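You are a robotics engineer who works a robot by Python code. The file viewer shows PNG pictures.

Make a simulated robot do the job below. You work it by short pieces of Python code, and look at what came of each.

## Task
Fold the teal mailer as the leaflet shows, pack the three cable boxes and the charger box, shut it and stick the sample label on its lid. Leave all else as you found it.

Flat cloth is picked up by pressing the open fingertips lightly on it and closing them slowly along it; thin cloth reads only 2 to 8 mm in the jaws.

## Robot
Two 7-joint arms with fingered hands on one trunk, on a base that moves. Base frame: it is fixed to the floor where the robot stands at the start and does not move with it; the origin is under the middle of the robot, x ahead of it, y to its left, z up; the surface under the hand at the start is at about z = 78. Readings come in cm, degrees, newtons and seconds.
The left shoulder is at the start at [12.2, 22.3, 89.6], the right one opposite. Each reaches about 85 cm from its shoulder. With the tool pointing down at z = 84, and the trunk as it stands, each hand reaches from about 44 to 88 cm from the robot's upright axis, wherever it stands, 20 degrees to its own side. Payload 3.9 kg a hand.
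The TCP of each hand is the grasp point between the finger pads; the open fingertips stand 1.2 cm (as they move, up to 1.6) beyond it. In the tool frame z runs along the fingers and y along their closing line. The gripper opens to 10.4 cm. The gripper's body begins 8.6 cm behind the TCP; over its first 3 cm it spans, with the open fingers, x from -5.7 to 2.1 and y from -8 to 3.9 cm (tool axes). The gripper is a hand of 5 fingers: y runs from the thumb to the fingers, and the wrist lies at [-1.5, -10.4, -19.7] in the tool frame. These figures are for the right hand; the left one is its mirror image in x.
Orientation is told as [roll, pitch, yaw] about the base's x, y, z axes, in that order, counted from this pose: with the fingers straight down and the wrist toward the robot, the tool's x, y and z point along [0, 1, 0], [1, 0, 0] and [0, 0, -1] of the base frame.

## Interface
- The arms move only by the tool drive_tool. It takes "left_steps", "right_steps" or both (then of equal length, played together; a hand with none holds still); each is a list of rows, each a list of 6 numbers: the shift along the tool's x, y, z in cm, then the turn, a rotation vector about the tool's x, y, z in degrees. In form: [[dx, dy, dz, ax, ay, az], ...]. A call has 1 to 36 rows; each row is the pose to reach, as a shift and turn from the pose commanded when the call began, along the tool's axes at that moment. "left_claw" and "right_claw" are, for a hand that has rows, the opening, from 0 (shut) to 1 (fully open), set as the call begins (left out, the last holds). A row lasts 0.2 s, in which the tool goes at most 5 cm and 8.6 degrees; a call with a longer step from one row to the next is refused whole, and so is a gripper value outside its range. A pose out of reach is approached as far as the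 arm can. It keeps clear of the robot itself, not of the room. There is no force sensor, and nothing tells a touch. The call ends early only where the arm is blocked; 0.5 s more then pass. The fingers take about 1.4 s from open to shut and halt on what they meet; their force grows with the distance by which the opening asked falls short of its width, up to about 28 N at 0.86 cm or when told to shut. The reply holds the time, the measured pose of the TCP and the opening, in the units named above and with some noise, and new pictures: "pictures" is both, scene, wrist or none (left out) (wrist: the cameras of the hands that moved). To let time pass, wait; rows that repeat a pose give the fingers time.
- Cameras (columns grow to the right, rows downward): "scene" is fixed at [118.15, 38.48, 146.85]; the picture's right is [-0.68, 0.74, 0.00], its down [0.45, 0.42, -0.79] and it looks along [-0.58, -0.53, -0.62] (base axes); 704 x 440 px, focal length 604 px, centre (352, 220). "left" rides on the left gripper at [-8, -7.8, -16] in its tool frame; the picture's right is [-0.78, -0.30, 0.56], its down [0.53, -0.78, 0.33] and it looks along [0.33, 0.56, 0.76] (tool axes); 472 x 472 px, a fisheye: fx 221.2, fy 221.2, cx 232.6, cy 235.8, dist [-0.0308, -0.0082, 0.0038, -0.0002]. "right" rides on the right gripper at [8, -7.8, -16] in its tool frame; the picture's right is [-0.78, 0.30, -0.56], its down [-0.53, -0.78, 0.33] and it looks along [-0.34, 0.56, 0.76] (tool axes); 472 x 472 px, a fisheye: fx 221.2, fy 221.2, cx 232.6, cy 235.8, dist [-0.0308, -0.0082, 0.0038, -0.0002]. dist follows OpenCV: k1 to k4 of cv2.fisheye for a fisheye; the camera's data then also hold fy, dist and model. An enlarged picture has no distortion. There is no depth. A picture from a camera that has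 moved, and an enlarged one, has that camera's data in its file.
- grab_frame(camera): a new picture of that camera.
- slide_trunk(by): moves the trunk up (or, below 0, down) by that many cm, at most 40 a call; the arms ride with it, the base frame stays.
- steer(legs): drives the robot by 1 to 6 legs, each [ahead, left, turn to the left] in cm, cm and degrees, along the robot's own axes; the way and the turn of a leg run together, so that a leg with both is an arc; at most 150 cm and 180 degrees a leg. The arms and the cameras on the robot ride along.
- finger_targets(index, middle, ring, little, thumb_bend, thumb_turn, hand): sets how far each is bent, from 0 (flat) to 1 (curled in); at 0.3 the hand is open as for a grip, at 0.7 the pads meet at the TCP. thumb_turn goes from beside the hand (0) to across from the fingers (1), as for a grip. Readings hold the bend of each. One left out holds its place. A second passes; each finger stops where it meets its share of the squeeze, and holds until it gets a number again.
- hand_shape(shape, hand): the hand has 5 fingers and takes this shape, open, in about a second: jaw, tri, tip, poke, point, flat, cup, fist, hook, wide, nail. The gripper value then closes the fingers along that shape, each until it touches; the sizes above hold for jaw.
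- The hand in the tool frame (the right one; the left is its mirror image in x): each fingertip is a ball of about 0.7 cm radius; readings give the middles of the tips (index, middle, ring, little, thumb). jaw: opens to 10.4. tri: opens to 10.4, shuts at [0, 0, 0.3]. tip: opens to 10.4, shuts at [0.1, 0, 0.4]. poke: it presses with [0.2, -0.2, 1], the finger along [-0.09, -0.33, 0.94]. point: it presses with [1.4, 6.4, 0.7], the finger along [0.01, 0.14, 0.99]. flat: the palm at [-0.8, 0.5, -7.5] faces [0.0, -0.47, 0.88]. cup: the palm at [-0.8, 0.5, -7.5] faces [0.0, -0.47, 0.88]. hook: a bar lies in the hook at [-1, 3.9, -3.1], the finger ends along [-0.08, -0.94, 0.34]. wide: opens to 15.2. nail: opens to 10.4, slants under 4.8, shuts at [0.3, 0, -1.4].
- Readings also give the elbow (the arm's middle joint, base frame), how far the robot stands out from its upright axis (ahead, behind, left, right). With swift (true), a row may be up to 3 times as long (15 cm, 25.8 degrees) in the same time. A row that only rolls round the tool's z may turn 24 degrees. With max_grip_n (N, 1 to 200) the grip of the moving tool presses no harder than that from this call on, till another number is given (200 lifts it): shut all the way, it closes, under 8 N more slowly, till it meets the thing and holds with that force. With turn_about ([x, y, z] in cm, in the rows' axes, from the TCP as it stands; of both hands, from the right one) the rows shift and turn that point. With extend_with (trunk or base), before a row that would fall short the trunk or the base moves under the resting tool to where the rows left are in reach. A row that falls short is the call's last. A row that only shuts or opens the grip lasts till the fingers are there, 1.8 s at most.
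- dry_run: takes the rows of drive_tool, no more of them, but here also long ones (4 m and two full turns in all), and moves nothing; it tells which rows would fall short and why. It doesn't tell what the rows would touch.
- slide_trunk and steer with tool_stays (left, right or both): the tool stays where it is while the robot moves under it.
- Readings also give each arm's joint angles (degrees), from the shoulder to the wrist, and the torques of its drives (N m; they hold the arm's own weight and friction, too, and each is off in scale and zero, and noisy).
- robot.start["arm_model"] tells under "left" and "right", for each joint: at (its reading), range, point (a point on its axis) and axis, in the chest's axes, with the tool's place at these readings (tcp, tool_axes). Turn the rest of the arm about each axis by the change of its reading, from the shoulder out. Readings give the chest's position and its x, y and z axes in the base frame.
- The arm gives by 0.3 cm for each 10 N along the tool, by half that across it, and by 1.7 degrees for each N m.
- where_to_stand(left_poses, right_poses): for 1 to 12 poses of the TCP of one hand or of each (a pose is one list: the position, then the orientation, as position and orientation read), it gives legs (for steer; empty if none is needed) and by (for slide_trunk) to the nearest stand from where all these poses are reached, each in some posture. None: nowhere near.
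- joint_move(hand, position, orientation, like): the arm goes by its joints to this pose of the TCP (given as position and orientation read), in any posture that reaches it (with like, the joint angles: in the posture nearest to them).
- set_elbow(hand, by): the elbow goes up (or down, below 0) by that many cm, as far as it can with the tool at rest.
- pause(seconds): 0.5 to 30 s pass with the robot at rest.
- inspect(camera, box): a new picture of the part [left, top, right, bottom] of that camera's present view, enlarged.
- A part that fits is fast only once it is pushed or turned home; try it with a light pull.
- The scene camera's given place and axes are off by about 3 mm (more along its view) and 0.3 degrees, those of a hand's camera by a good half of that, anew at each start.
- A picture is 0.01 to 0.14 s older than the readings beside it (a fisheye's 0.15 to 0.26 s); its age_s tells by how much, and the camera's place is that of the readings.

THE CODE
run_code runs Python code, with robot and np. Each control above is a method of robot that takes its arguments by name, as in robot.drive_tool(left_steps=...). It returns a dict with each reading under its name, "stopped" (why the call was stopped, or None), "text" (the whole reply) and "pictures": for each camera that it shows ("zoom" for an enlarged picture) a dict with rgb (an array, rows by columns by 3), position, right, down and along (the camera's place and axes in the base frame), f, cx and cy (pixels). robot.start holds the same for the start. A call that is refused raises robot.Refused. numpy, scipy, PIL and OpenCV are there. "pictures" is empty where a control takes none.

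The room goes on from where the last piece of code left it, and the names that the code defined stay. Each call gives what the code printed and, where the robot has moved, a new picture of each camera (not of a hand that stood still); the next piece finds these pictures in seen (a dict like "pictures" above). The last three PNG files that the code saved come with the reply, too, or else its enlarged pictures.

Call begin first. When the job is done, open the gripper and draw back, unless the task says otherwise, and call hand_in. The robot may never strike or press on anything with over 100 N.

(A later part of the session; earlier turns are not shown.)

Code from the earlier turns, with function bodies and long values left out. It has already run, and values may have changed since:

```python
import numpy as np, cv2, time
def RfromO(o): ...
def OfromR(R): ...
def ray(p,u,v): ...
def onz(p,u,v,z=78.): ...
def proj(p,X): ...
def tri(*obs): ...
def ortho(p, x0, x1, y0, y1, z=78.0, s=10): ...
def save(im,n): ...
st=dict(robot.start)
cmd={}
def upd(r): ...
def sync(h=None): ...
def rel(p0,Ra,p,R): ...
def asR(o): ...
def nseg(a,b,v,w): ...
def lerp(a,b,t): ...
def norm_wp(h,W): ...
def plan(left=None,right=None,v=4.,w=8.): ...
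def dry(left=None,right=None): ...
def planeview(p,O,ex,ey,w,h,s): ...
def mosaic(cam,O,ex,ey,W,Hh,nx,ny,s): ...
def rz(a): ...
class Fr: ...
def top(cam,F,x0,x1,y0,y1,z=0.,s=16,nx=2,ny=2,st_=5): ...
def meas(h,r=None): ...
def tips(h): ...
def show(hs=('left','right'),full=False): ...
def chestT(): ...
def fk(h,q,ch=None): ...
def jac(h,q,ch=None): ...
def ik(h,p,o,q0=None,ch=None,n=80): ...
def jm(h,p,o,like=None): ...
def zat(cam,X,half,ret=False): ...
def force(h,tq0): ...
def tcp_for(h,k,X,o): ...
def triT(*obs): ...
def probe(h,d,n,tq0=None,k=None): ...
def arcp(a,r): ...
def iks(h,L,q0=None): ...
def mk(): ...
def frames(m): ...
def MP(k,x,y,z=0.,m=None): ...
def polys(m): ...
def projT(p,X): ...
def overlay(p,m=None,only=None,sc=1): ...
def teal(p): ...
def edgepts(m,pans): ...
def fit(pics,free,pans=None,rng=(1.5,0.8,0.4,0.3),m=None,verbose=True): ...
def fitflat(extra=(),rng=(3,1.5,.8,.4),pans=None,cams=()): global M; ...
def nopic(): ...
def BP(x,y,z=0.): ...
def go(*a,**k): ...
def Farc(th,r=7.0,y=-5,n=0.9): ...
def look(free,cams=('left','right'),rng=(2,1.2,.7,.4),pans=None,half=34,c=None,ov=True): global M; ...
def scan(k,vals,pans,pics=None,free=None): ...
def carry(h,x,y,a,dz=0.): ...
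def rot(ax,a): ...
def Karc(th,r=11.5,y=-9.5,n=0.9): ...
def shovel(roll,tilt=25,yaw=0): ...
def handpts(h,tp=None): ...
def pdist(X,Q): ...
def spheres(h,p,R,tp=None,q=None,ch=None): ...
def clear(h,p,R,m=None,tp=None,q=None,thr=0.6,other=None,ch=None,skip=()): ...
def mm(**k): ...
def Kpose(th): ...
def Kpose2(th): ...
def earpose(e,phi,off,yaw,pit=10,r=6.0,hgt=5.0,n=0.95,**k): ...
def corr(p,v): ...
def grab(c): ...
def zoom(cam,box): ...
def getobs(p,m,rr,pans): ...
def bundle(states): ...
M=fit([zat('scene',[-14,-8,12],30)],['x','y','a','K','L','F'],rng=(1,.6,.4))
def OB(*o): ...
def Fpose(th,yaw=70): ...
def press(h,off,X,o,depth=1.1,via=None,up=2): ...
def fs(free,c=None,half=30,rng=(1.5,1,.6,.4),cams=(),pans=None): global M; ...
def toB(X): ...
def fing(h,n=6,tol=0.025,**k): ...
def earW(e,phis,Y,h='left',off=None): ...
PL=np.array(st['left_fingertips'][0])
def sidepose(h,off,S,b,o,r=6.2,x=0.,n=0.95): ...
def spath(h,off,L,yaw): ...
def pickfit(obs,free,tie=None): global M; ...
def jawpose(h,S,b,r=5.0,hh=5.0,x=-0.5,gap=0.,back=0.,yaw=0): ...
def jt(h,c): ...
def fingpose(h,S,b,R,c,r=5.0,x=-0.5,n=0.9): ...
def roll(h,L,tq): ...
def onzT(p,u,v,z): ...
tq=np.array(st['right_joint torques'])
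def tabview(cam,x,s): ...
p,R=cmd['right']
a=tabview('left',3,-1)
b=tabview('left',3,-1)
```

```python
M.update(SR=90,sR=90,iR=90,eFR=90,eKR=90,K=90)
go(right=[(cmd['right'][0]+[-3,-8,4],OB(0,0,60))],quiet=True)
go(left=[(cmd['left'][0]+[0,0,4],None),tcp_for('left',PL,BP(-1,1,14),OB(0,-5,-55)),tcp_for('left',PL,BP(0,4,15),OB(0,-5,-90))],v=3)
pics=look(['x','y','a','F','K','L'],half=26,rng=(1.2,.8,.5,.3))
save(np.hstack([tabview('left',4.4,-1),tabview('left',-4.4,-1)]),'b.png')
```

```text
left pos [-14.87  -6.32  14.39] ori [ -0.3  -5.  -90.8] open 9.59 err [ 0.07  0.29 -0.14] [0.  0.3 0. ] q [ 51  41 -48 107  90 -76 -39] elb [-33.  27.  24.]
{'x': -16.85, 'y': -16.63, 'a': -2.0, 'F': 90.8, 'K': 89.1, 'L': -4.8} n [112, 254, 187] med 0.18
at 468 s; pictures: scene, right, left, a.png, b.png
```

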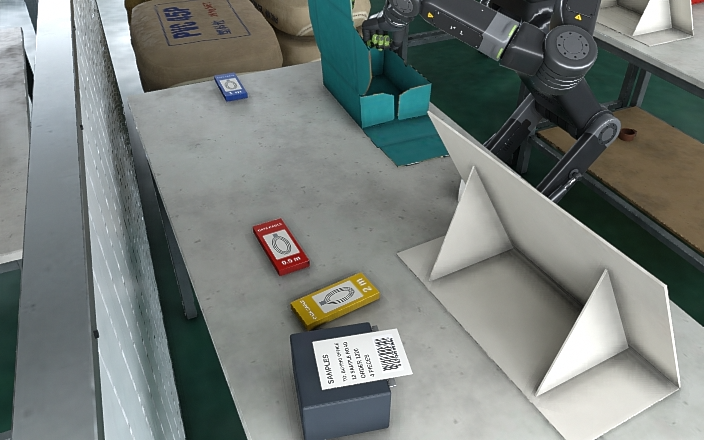

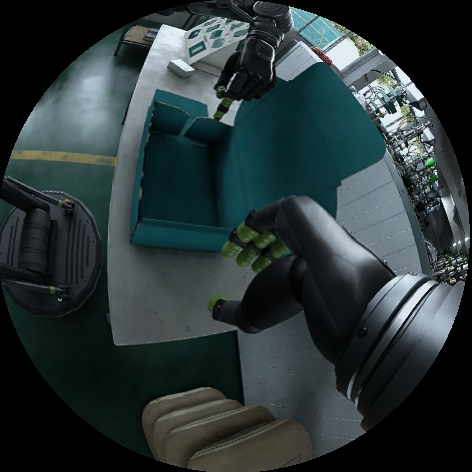

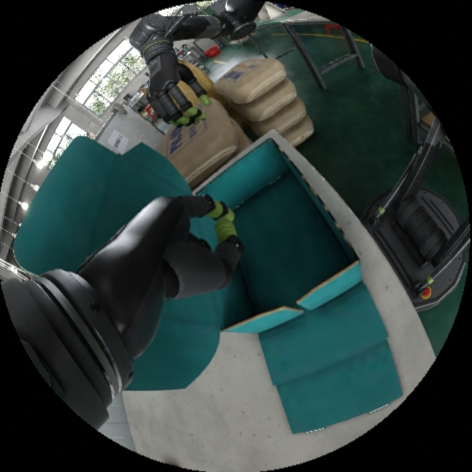

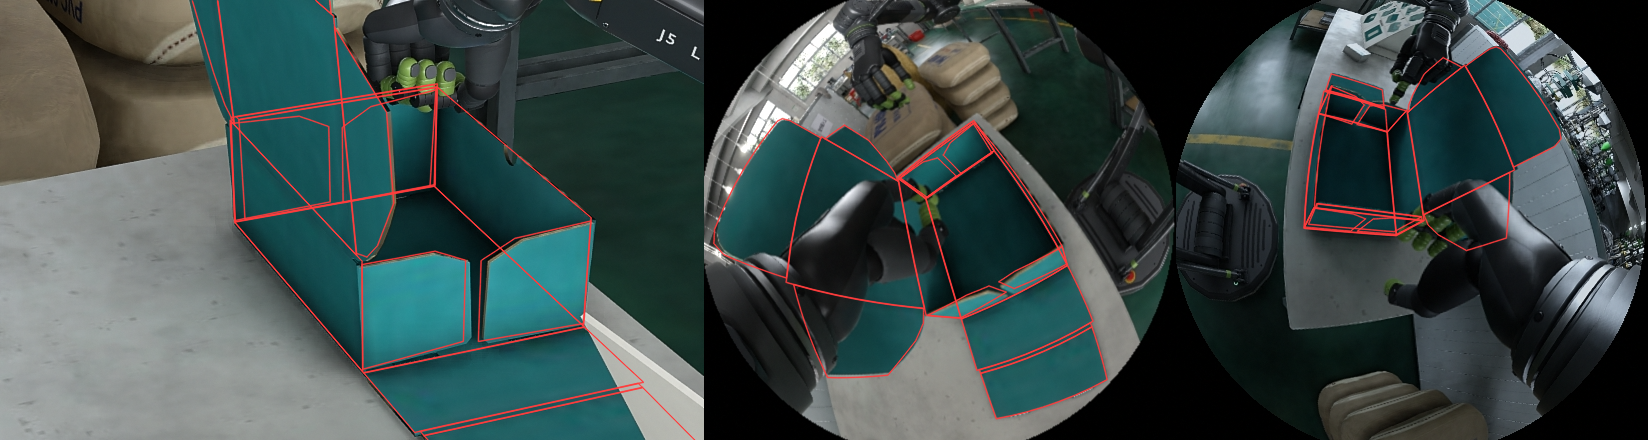

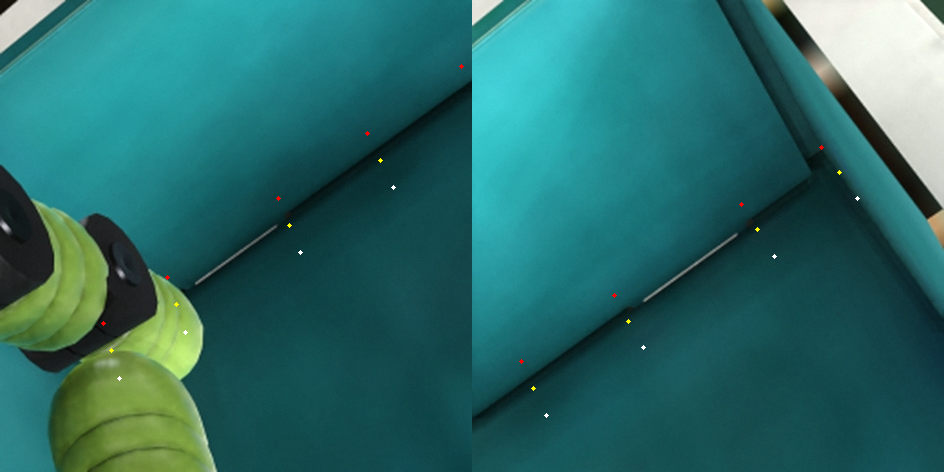

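```python
go(left=[([-17,22,16],[0,-5,-85])],quiet=True)
upd(robot.hand_shape(shape='flat',hand='left')); upd(robot.pause(seconds=1)); FL=np.array(st['left_fingertips'][1]); print(FL)
zl=zat('left',[-17.5,29,1.5],8); save(zl['rgb'],'b.png')
G=MP('F',-8.5-6.2,7.0); oG=OB(0,0,0)
q=clear('right',G+[0,0,0.3],oG,tp=jt('right',0.45),q=[50,20,-80,120,10,-90,80])
clear('right',G+[0,0,9],oG,tp=jt('right',0.45),q=q)
for z in(8,2.2):
  for y in(33,28): clear('left',*tcp_for('left',FL,BP(-1,y,z),OB(0,-12,-85)),other=('right',G+[0,0,3],oG))
```

```text
[ 1.11 10.64 -1.93]
[-25.   -9.3   6.7] q [  52    5  -88  119   15 -114   95]  
[-25.   -9.3  15.4] q [  93    1 -101  124   55 -102  125]  
[-18.3  26.3   3.9] q [ 22  66 -26  73 118 -85 -99]  
[-18.5  21.3   3.9] q [ 19  66 -26  83 117 -78 -93]  
[-18.3  26.3  -1.9] q [  22   60  -28   65  114  -84 -106]  
[-18.5  21.3  -1.9] q [ 18  60 -28  75 114 -77 -99]
at 472 s; pictures: scene, left, b.png
```

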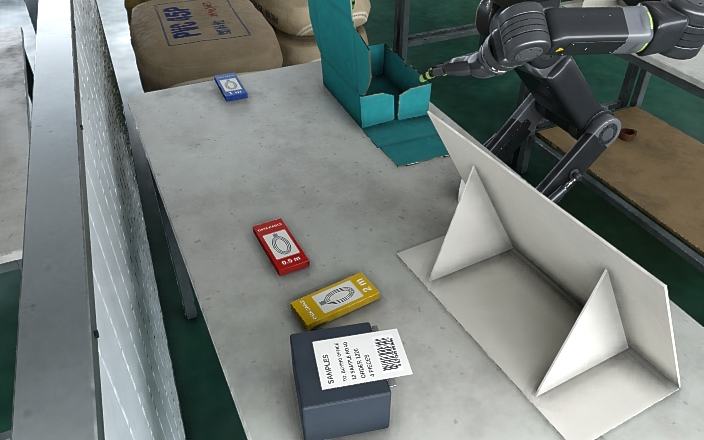

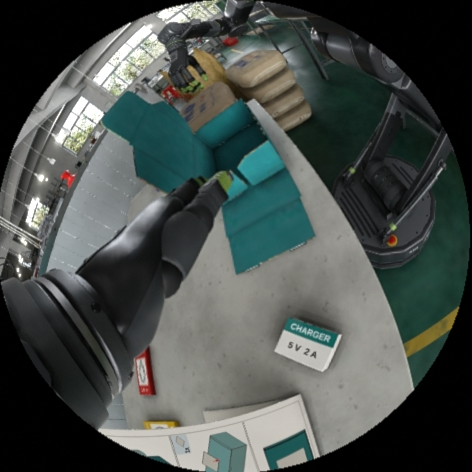

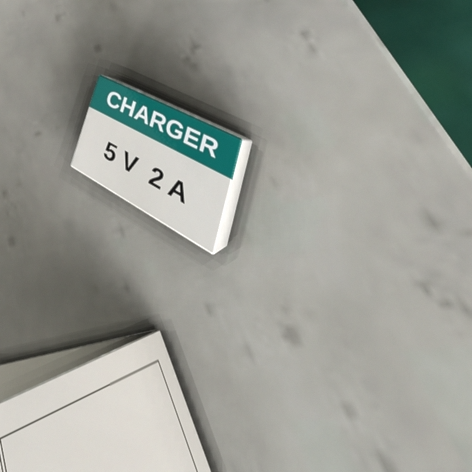

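```python
b=onzT(zl,227,246,0); hs=np.arange(1,5,.05); h_=hs[np.argmin([np.linalg.norm(onzT(zl,213,254,h)[:2]-b[:2]) for h in hs])]; print(b,h_)
CH=np.array([onzT(zl,u,v,h_) for u,v in((101,74),(243,137),(213,254),(70,165))]); print(CH,np.linalg.norm(CH[0]-CH[1]),np.linalg.norm(CH[1]-CH[2]))
def cdist(h,p,R,Q):
    nm,X,r,qq,e=spheres(h,p,R); d=pdist(X,Q)-r; i=d.argmin(); return nm[i],round(d[i],1)
for pit in(-12,-6):
  for y in(33,28): print(pit,y,cdist('left',*tcp_for('left',FL,BP(-1,y,2.2),OB(0,pit,-85)),CH))
```

```text
[-18.61  32.98   0.  ] 3.0500000000000016
[[-16.35  24.36   3.05]
 [-21.94  29.     3.05]
 [-18.6   32.93   3.05]
 [-12.99  28.21   3.05]] 7.259202543430427 5.16006793098819
-12 33 ('mid', np.float64(1.5))
-12 28 ('th', np.float64(2.6))
-6 33 ('mid', np.float64(2.2))
-6 28 ('th', np.float64(4.0))
at 472 s; pictures: none, as the robot has not moved
```

```python
G=MP('F',-8.5-6.2,6.0); oG=OB(0,3,3)
go(right=[([-22,-25,19],[0,0,30]),(G+[1,-1,8],oG)],rc=0.45)
go(right=[(G+[0,0,0.3],oG)],v=2)
go(right=[(None,None)],rc=0.0,max_grip_n=22,quiet=True); print(st['right_fingertips'])
G0,RG=cmd['right']
go(right=[(G0+[0.5,-1.0,3.3],rot('x',7)@RG)],v=0.8,w=3)
M0=dict(M); M.update(z=2.2,rx=6,ry=4)
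pics=look(['x','y','z','a','rx','ry'],half=30,c=BP(0,10,5),cams=('left',),rng=(2.5,1.5,1,.6,.4)); print(MP('iL',-7.85,29.85),MP('iL',7.85,29.85))
```

```text
right pos [-23.77 -10.93  14.35] ori [-0.2  3.   1. ] open 4.73 err [ 0.27  0.41 -0.05] [-0.2 -0.   0. ] q [  69    8  -84  125   38 -115  101] elb [-23. -41.  27.]
right pos [-24.91 -10.12   6.6 ] ori [-0.3  3.2  1.1] open 4.73 err [ 0.13  0.23 -0.1 ] [-0.3  0.2  0.1] q [  68    7  -98  120   32 -105  108] elb [-23. -41.  26.]
[[0.67, 0.41, 0.29], [-1.18, 0.34, 0.28], [-2.81, 0.1, 0.02], [-4.2, 0.25, -1.19], [0.09, -0.92, 0.16]]
right pos [-24.4  -10.99  10.05] ori [6.9 3.1 1.7] open 0.02 err [0.15 0.35 0.05] [-0.1  0.2  0.3] q [  70   13  -94  127   33 -102  109] elb [-23. -44.  28.]
{'x': -18.04, 'y': -18.05, 'z': 1.7, 'a': -8.1, 'rx': 3.2, 'ry': 8.9} n [140, 225] med 0.1
[-21.25  12.51   4.78] [-5.89 10.32  2.35]
at 481 s; pictures: scene, right, a.png
```

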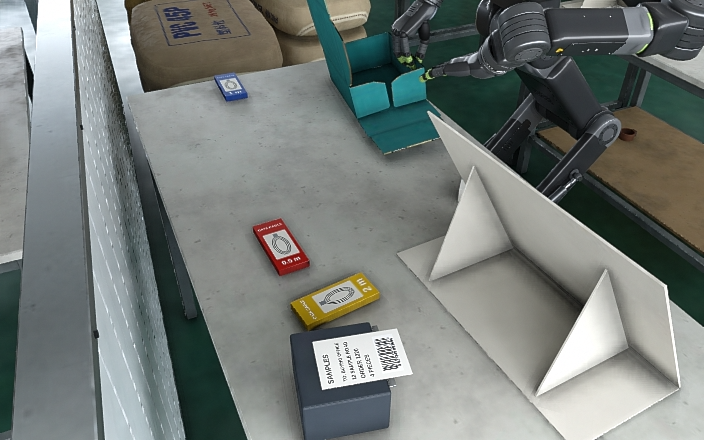

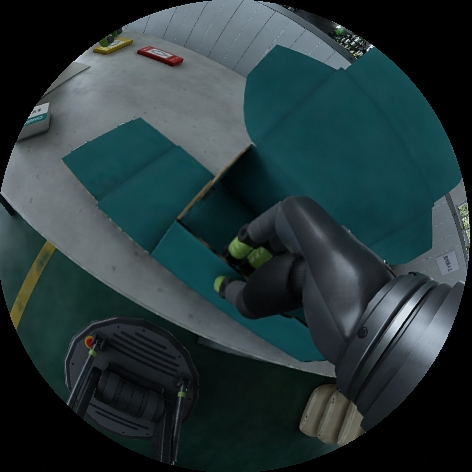

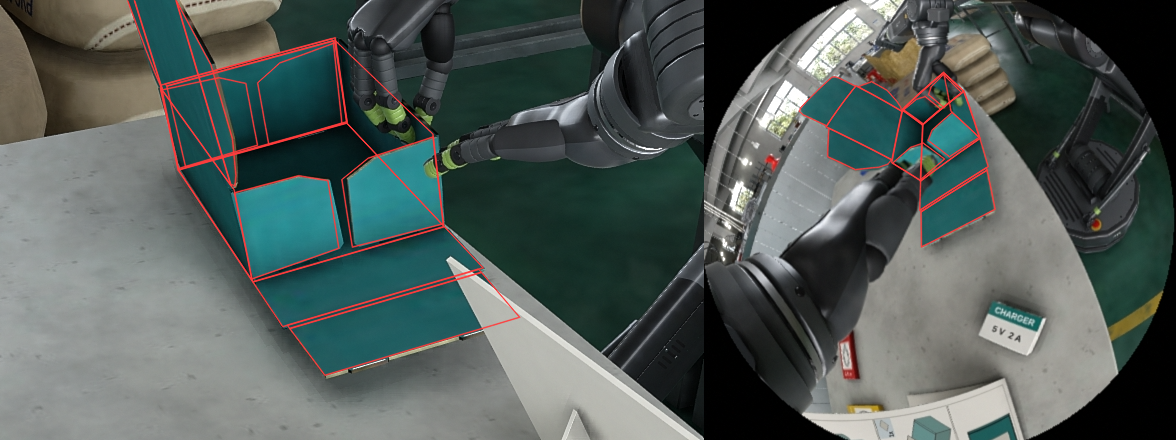

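```python
o=RfromO([0,-10,-86])
for X in([-16,15.2,8],[-16,15.2,1.5],[-16,8.8,1.5]): P_=tcp_for('left',FL,X,o); clear('left',*P_); print(cdist('left',*P_,CH))
go(left=[tcp_for('left',FL,[-16,15.2,8],o),tcp_for('left',FL,[-16,15.2,1.5],o)],v=2,quiet=True)
go(left=[tcp_for('left',FL,[-16,8.8,1.5],o)],v=1.2)
go(right=[(G0+[1.0,-0.6,0.0],RG)],v=0.8,w=3)
go(right=[(None,None)],rc=0.4,quiet=True)
go(right=[(cmd['right'][0]+[1,-1,7],None),([-21,-26,19],[0,0,45])],v=3,quiet=True)
upd(robot.hand_shape(shape='point',hand='right'))
M.update(z=0.6,rx=2,ry=0,x=-16.8,y=-17.3,a=-4,SL=4)
pics=look(['x','y','z','a','rx','SL'],half=30,c=BP(0,10,5),rng=(2.5,1.5,1,.6,.4))
```

```text
[-17.8  25.2   4.3] q [ 22  67 -27  78 117 -82 -95]  
('mid', np.float64(7.4))
[-17.8  25.2  -2.2] q [  21   60  -29   69  113  -81 -102]  
('midK', np.float64(1.2))
[-17.8  18.8  -2.2] q [ 19  59 -31  80 111 -73 -93]  iL:ring+0.1,mid+0.4,idx+0.5
('th', np.float64(2.9))
left pos [-17.89  19.12  -2.25] ori [ -0.2 -10.1 -86.1] open 9.6 err [-0.08  0.28 -0.  ] [-0.1  0.2 -0.1] q [ 23  62 -38  80 115 -70 -95] elb [-46.  35.  25.]
right pos [-23.94 -10.79   6.69] ori [-0.1  3.2  0.8] open 0.07 err [ 0.1   0.15 -0.01] [-0.1  0.2 -0.2] q [  69    9  -98  120   32 -104  107] elb [-23. -41.  27.]
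{'x': -16.89, 'y': -18.88, 'z': 0.1, 'a': -8.5, 'rx': 0.3, 'SL': 13.1} n [167, 233, 205] med 0.19
at 493 s; pictures: scene, right, left, a.png
```

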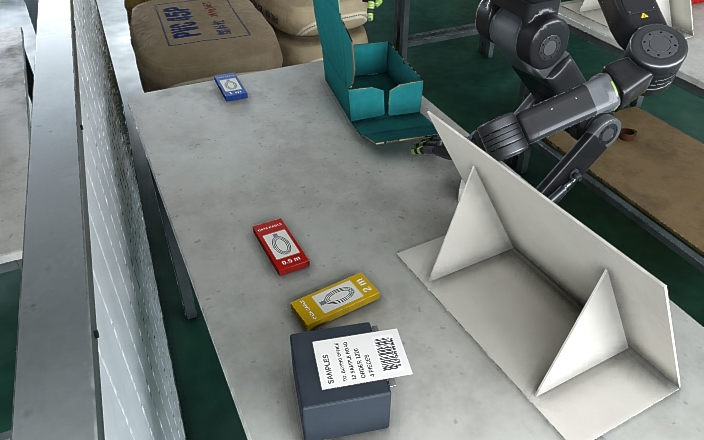

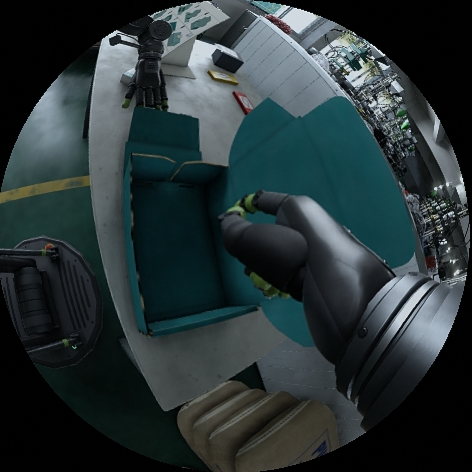

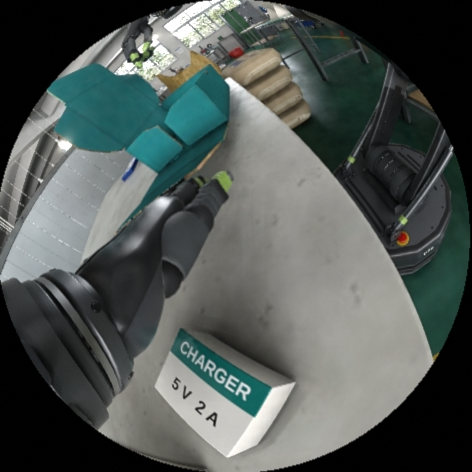

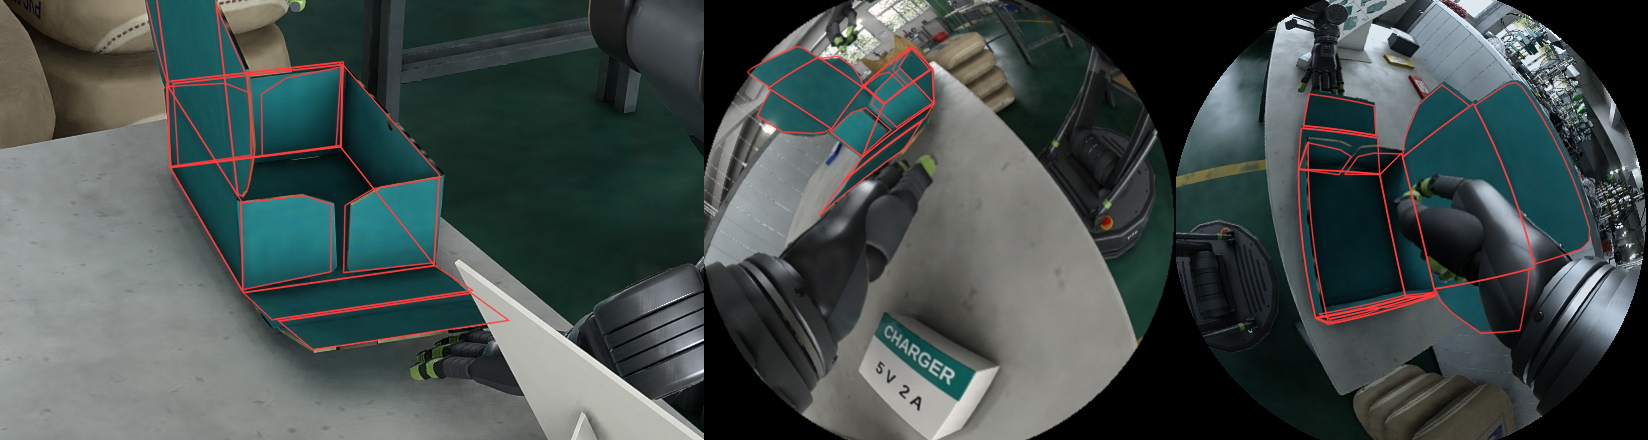

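```python
PR=np.array(st['right_fingertips'][0]); print(PR)
M.update(z=0,rx=0)
oR=OB(0,-5,55)
clear('right',*tcp_for('right',PR,BP(0.3,-0.5,1),oR),skip=('base','table'))
tqR=press('right',PR,BP(0.3,-0.5,0),oR,depth=1.3,up=0,via=[tcp_for('right',PR,BP(0,-1,14),oR)])
fs(['x','y','a','SL','K','L'],c=BP(0,10,5),cams=('left',),rng=(1,.6,.4))
print(toB(tips('left')[1]))
go(left=spath('left',FL,[(10,4,-10,6.2),(18,8,-12,6.2),(30,15,-12,6.2),(45,22,-12,6.2)],-82),v=1.2)
M.update(SL=45,sL=10,iL=10)
pics=look(['x','y','a','SL'],half=26,c=BP(0,12,8),rng=(1,.6,.4))
```

```text
[ 1.34  6.59 -0.2 ]
[-20.2 -25.1   0.2] q [ 54  52 -91 123  25 -43  44]  
press right [ 0.9 -1.5 15. ] [0.14 0.42 0.9 ] [0.26, 1.0, 1.0, 1.0, 0.98, 0.87] [59.3, 51.6, -99.1, 122.3, 18.7, -39.4, 51.6]
{'x': -16.65, 'y': -18.72, 'a': -8.2, 'SL': 13.5, 'K': 89.7, 'L': -6.1} n [163, 228] med 0.17
[-3.58 27.71  1.32]
left pos [-14.46  13.42   7.99] ori [  0.  -11.8 -90.2] open 0.02 err [0.07 0.05 0.08] [ 0.2 -0.   0. ] q [ 36  60 -38  88 114 -78 -80] elb [-42.  34.  27.]
{'x': -16.71, 'y': -18.29, 'a': -8.8, 'SL': 46.7} n [134, 194, 141] med 0.19
at 501 s; pictures: scene, right, left, a.png
```

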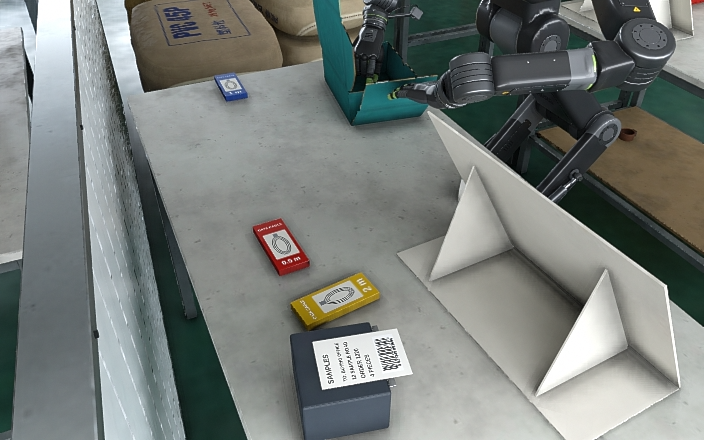

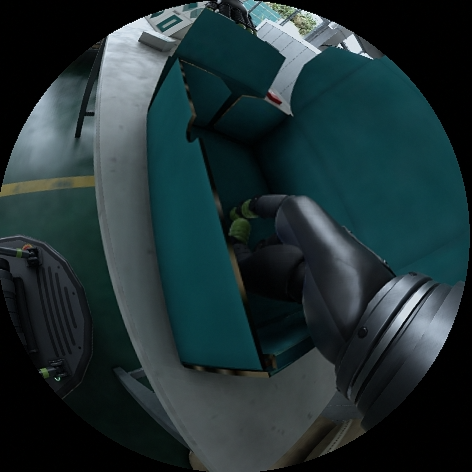

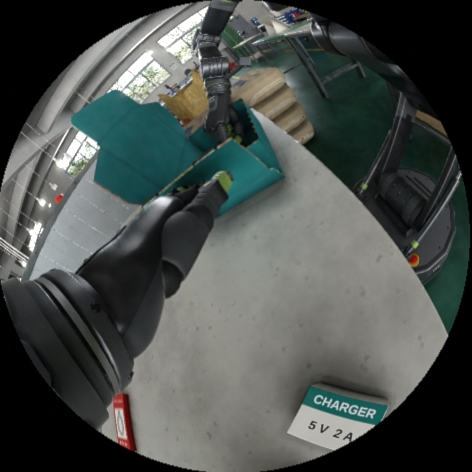

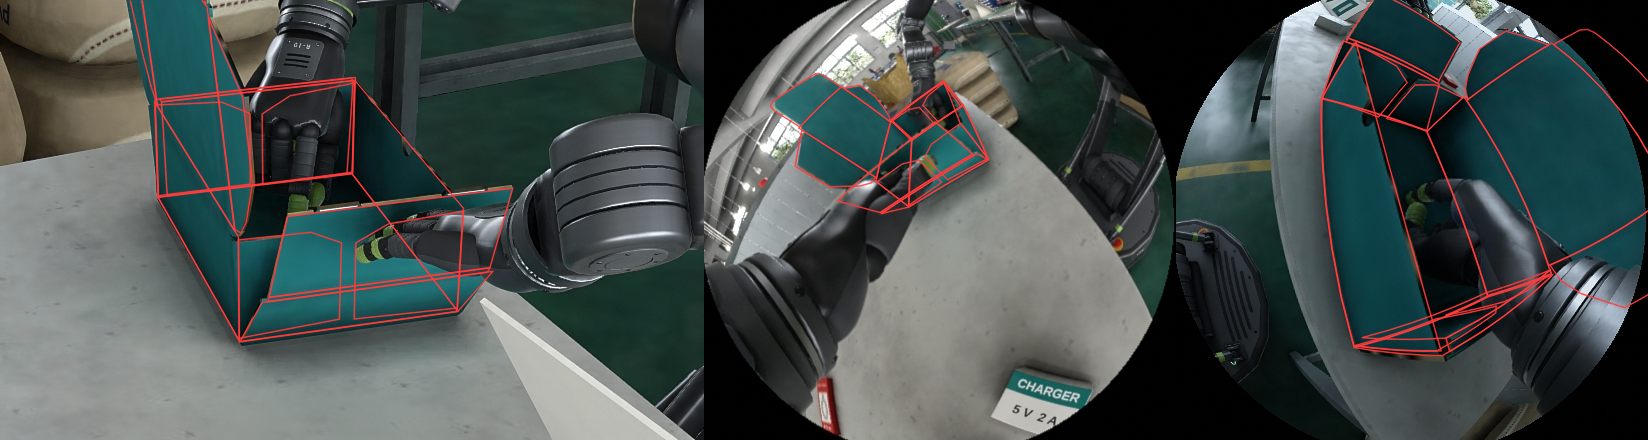

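```python
go(left=spath('left',FL,[(58,24,-11,6.2),(70,25,-10,6.2),(80,25,-9,6.2),(90,25,-8,6.2),(90,40,-6,6.2),(90,55,-4,6.2)],-83),v=1.2)
M.update(SL=90,sL=27,iL=27)
pics=look(['x','y','a'],half=22,c=BP(0,8,8),rng=(.8,.5,.3))
```

```text
left pos [-16.35   0.08  10.99] ori [  0.1  -4.6 -91.6] open 0.02 err [-0.06  0.07  0.14] [-0.6 -0.1  0.2] q [ 45  51 -47 107  96 -73 -51] elb [-37.  31.  25.]
{'x': -16.75, 'y': -18.23, 'a': -8.9} n [76, 185, 98] med 0.16
at 505 s; pictures: scene, left, a.png
```

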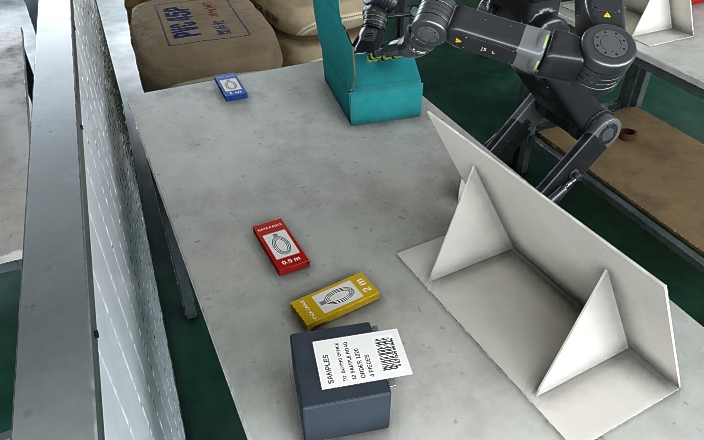

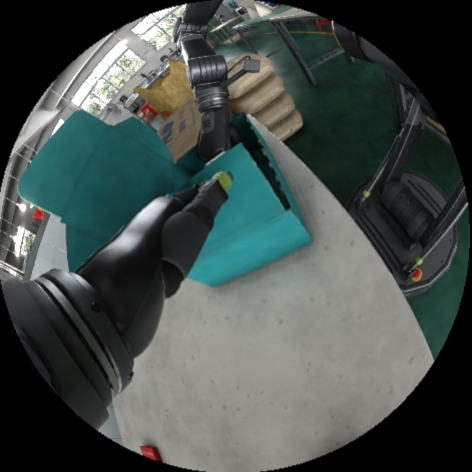

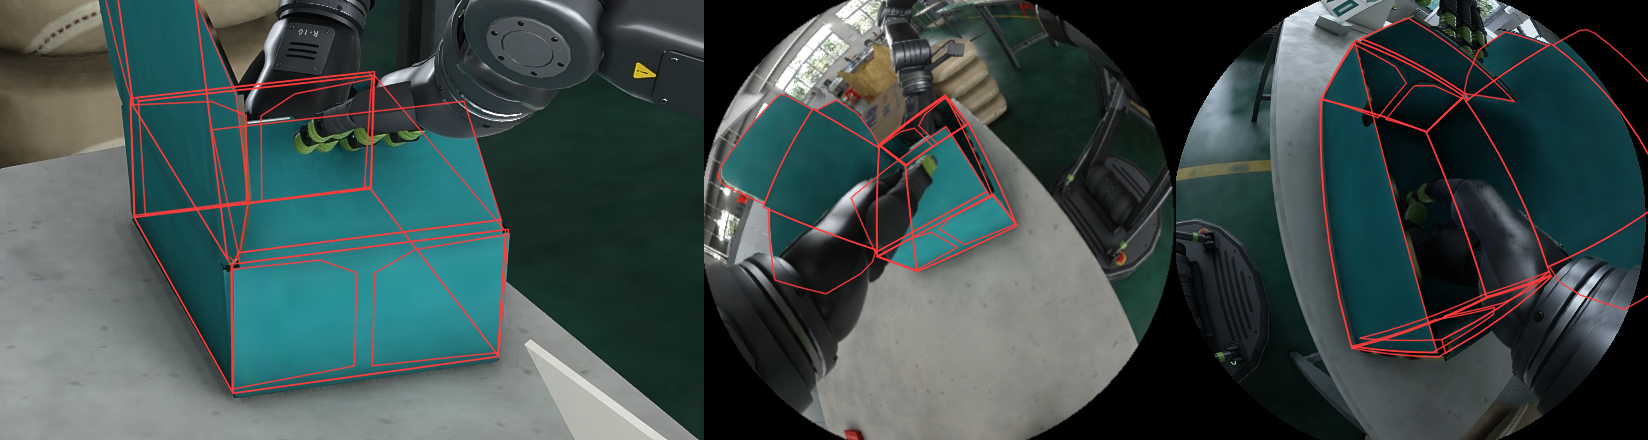

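```python
tq=np.array(st['left_joint torques'])
for L in ([(90,70,-2,6.2),(90,85,0,6.2)],[(90,97,4,6.1)],[(90,110,8,6.0)],[(90,118,12,5.9),(90,126,16,5.8)]):
    go(left=spath('left',FL,L,-83),v=1.0,quiet=True); print(force('left',tq).round(1),meas('left')[0]-cmd['left'][0])
a=np.hstack([overlay(zat('scene',BP(0,8,6),16),mm(sL=63,iL=63),only=['SL','iL']),overlay(grab('right'),mm(sL=63,iL=63),only=['SL','iL'])[:440]])
go(left=spath('left',FL,[(90,110,8,6.0),(90,90,2,6.2),(88,70,-2,6.2),(78,55,-5,6.2),(65,48,-8,6.2),(50,42,-10,6.2)],-83),v=1.3,quiet=True)
go(left=[(cmd['left'][0]+[0,5,5],OB(0,-25,-85))],quiet=True)
upd(robot.hand_shape(shape='jaw',hand='left'))
M.update(SL=62,sL=37,iL=37)
pics=look(['x','y','a'],half=22,c=BP(0,8,8),rng=(.8,.5,.3)); save(a,'b.png')
```

```text
[-1.7  0.2  1.1] [-0.09  0.16  0.05]
[-1.9  1.5  0.3] [-0.11  0.08  0.14]
[-0.8  1.7 -0.3] [0.04 0.14 0.11]
[-3.8  0.1  2.6] [-0.05 -0.13  0.12]
{'x': -16.87, 'y': -18.85, 'a': -8.3} n [103, 161, 125] med 0.16
at 514 s; pictures: scene, right, left, a.png, b.png
```

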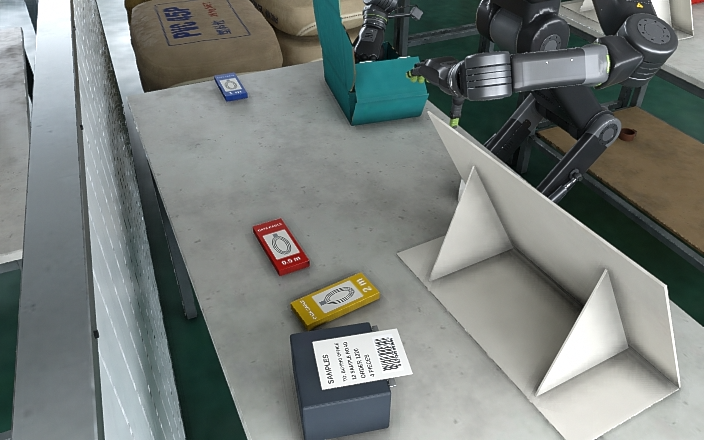

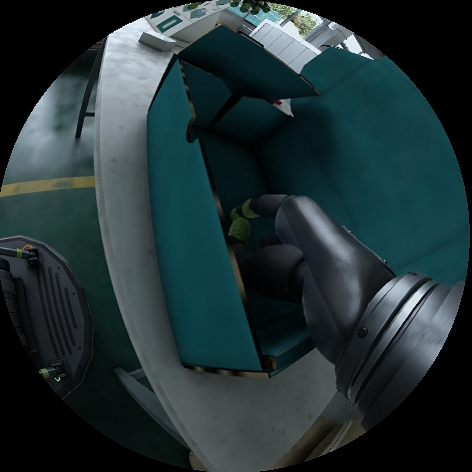

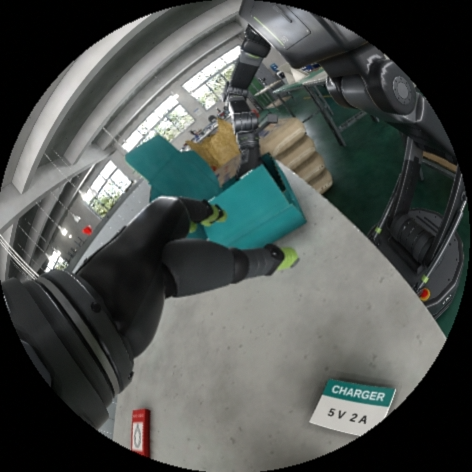

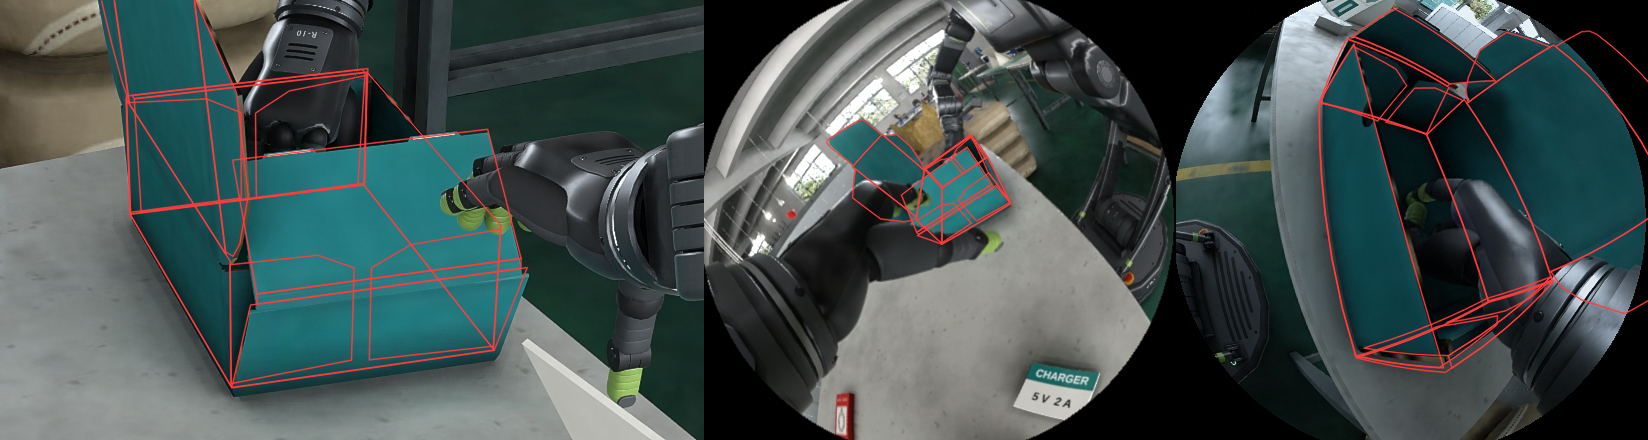

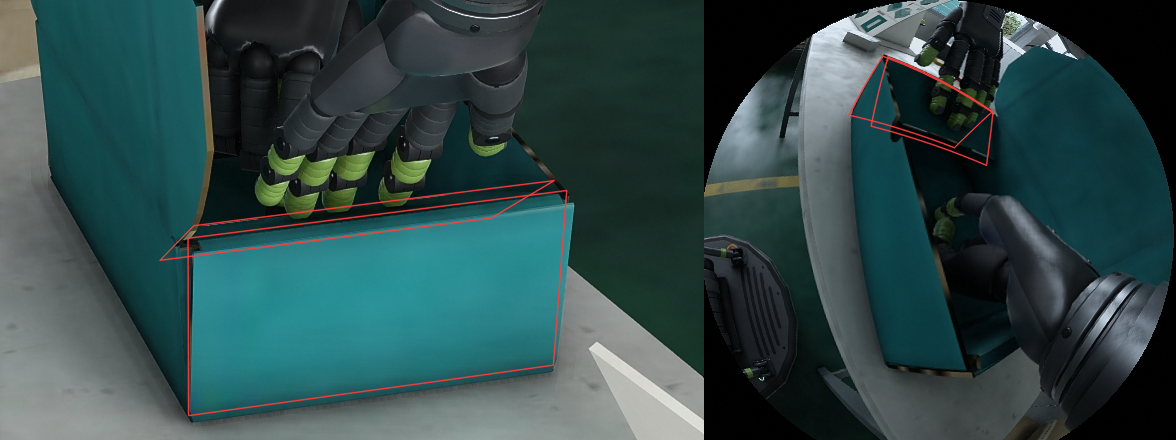

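```python
M.update(x=-16.75,y=-18.25,a=-8.8)
(p,R),c,m=jawpose('left',90,90,6.4,5.2,gap=0.3); print(c,OfromR(R))
clear('left',*fingpose('left',55,70,R,c,r=6.4,n=3.0),tp=jt('left',c))
go(left=[fingpose('left',55,70,R,c,r=6.4,n=3.0)],lc=c,quiet=True,v=3,max_grip_n=200)
go(left=[fingpose('left',S,b,R,c,r=6.4) for S,b in((62,75),(72,77),(82,80),(90,85),(90,90))],v=1.0,quiet=True)
tq=np.array(st['left_joint torques'])
def roll(h,L,tq,gap=0.1):
    for b,r,hh in L:
        (p,R),c,m=jawpose(h,90,b,r,hh,gap=gap)
        go(**{h:[(p,R)],h[0]+'c':c},quiet=True,w=8); print(b,round(c,2),'open',st[h+'_opening'],force(h,tq).round(1),meas(h)[0]-cmd[h][0],OfromR(R).round(0))
roll('left',[(104,6.4,5.2),(116,6.4,5.2),(127,6.4,5.1),(136,6.4,4.6),(144,6.4,4.0),(151,6.4,3.4)],tq)
M.update(SL=90,sL=75,iL=75)
pics=look([],half=18,c=BP(0,8,6))
```

```text
0.7608920723217939 [  0.   -30.31 -98.8 ]
[-14.1   2.1  12.6] q [ 37  46 -33  86 120 -83 -79]  
104 0.68 open 4.97 [-1.5  8.1 -1.5] [ 0.06  0.52 -0.16] [  0. -20. -99.]
116 0.62 open 6.02 [-3.3  4.4  2.6] [0.09 0.03 0.  ] [  0. -12. -99.]
127 0.56 open 5.8 [-3.5  3.1  2.1] [0.04 0.15 0.01] [  0.  -4. -99.]
136 0.51 open 5.29 [-4.3  3.8  1.1] [0.08 0.28 0.06] [  0.  -1. -99.]
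144 0.45 open 4.53 [-4.5  4.5  3.2] [-0.01  0.2  -0.03] [  0.   0. -99.]
151 0.4 open 3.9 [-3.8  4.2  3.9] [0.05 0.35 0.13] [  0.  -0. -99.]
at 525 s; pictures: scene, right, left, a.png
```

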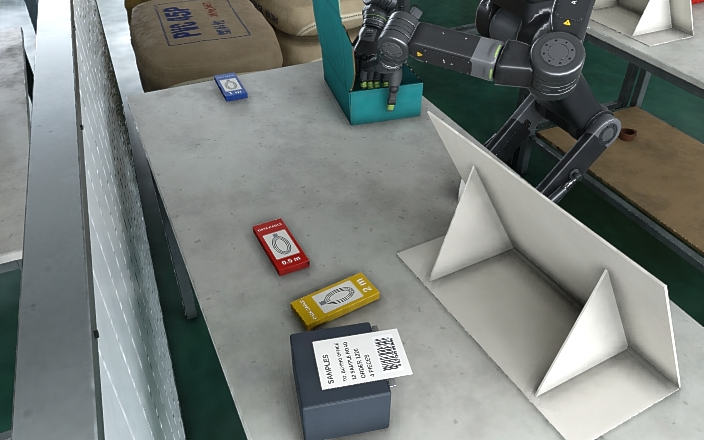

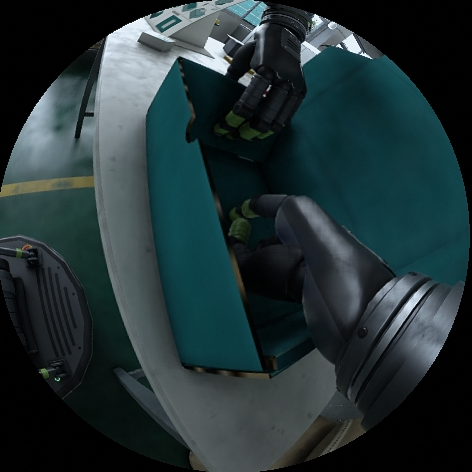

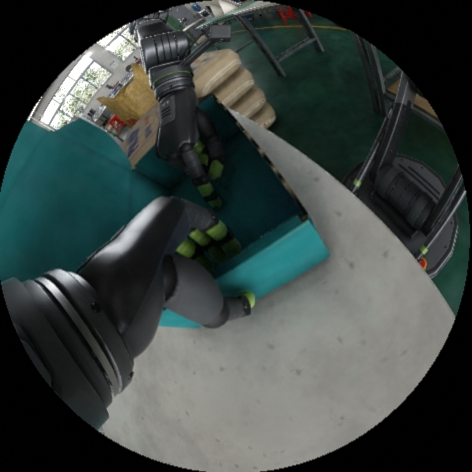

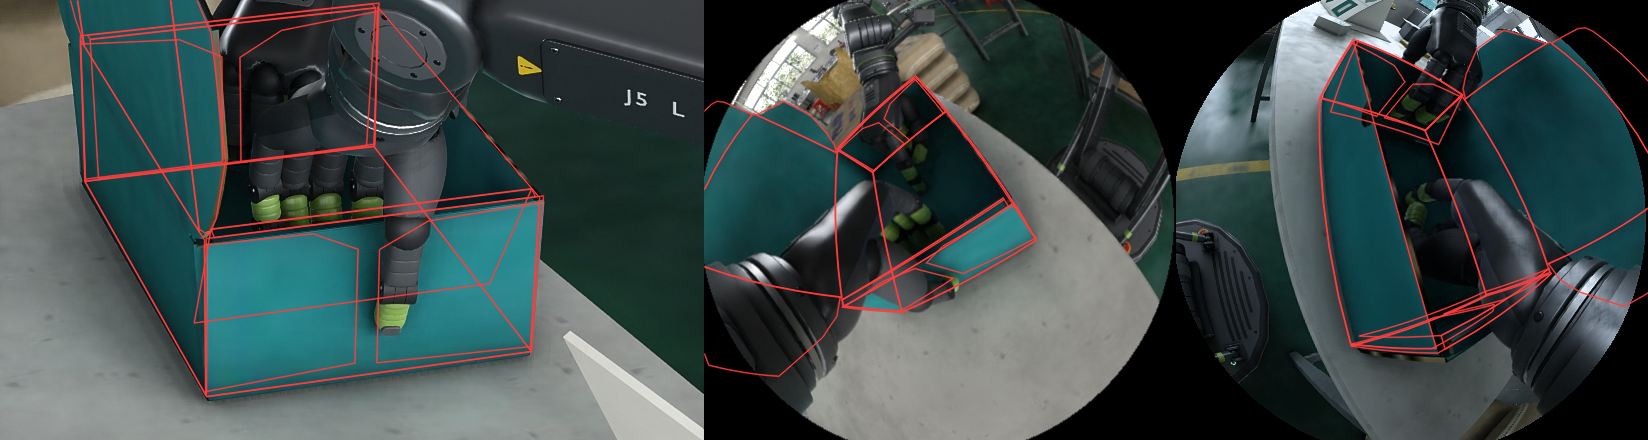

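```python
roll('left',[(158,6.5,2.8),(165,6.6,2.3)],tq,gap=0.0)
(p,R),c,m=jawpose('left',90,175,6.6,2.2); R=OB(0,-2,-90); p=p+[0,0,0.2]; out=rz(M['a'])@[0,1,0]
for d in (0.1,0.5,0.85):
    go(left=[(p+out*d,R)],lc=0.0,max_grip_n=200,hold=4,quiet=True); print(st['left_opening'],force('left',tq).round(1),meas('left')[0]-cmd['left'][0],np.array(st['left_fingertips'])[:,1])
save(np.hstack([tabview('right',3,1),zat('left',BP(-3,11,4),10)['rgb']]),'a.png')
```

```text
158 0.33 open 3.15 [-5.1  9.1  5.7] [-0.01  0.4   0.1 ] [ -0.  -1. -99.]
165 0.26 open 3.06 [-2.8  4.8  7.4] [0.06 0.08 0.25] [ -0.  -1. -99.]
2.27 [-4.   0.   8.1] [-0.01 -0.19  0.29] [ 1.76  1.78  1.8   1.78 -1.18]
2.14 [-2.9 -3.8  5.6] [-0.07 -0.23  0.2 ] [ 1.69  1.78  1.78  1.78 -1.06]
1.35 [-4.2 -2.4  6.3] [ 0.09 -0.11  0.12] [ 1.19  1.25  1.29  1.29 -0.58]
at 530 s; pictures: scene, left, a.png
```

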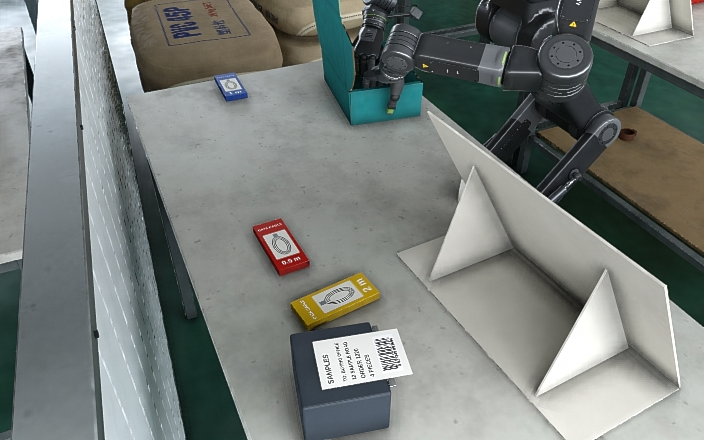

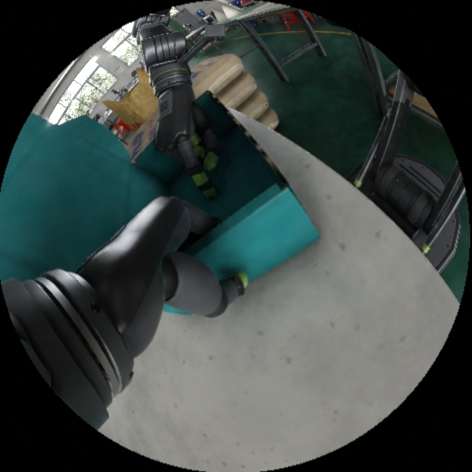

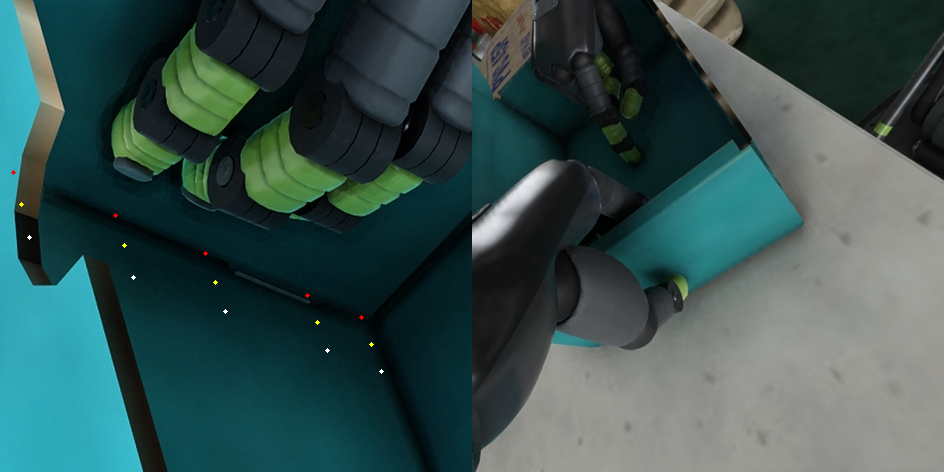

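```python
go(left=[(p+out*1.0,OB(0,2,-90))],lc=0.0,hold=5,quiet=True); print(st['left_opening'],force('left',tq).round(1),meas('left')[0]-cmd['left'][0],np.array(st['left_fingertips'])[:,1])
go(left=[(p+out*0.7+[0,0,0.2],OB(0,0,-90))],lc=0.35,hold=2,quiet=True)
go(left=[(cmd['left'][0]+[0,0,11],None),(cmd['left'][0]+[-2,10,14],OB(0,0,-70))],v=2.5,quiet=True)
go(right=[(cmd['right'][0]+[0,0,4],None),tcp_for('right',PR,BP(-1,-1,14),oR),tcp_for('right',PR,BP(0,-3,15),OB(0,-5,90))],v=3,quiet=True)
M.update(SL=90,sL=90,iL=90,eFL=90,eKL=90)
pics=look(['x','y','a','F','K','L'],half=24,rng=(1,.6,.4),pans=['F','SL','SR','wL','wR','T'])
save(np.hstack([tabview('right',4.4,1),tabview('right',-4.4,1),tabview('left',4.4,-1),tabview('left',-4.4,-1)]),'b.png')
```

```text
1.28 [-6.1 -3.7  6.8] [-0.05 -0.21  0.29] [ 1.19  1.25  1.29  1.2  -0.58]
{'x': -17.56, 'y': -19.54, 'a': -6.8, 'F': 90.4, 'K': 86.9, 'L': -1.6} n [63, 93, 154] med 0.17
at 539 s; pictures: scene, right, left, a.png, b.png
```

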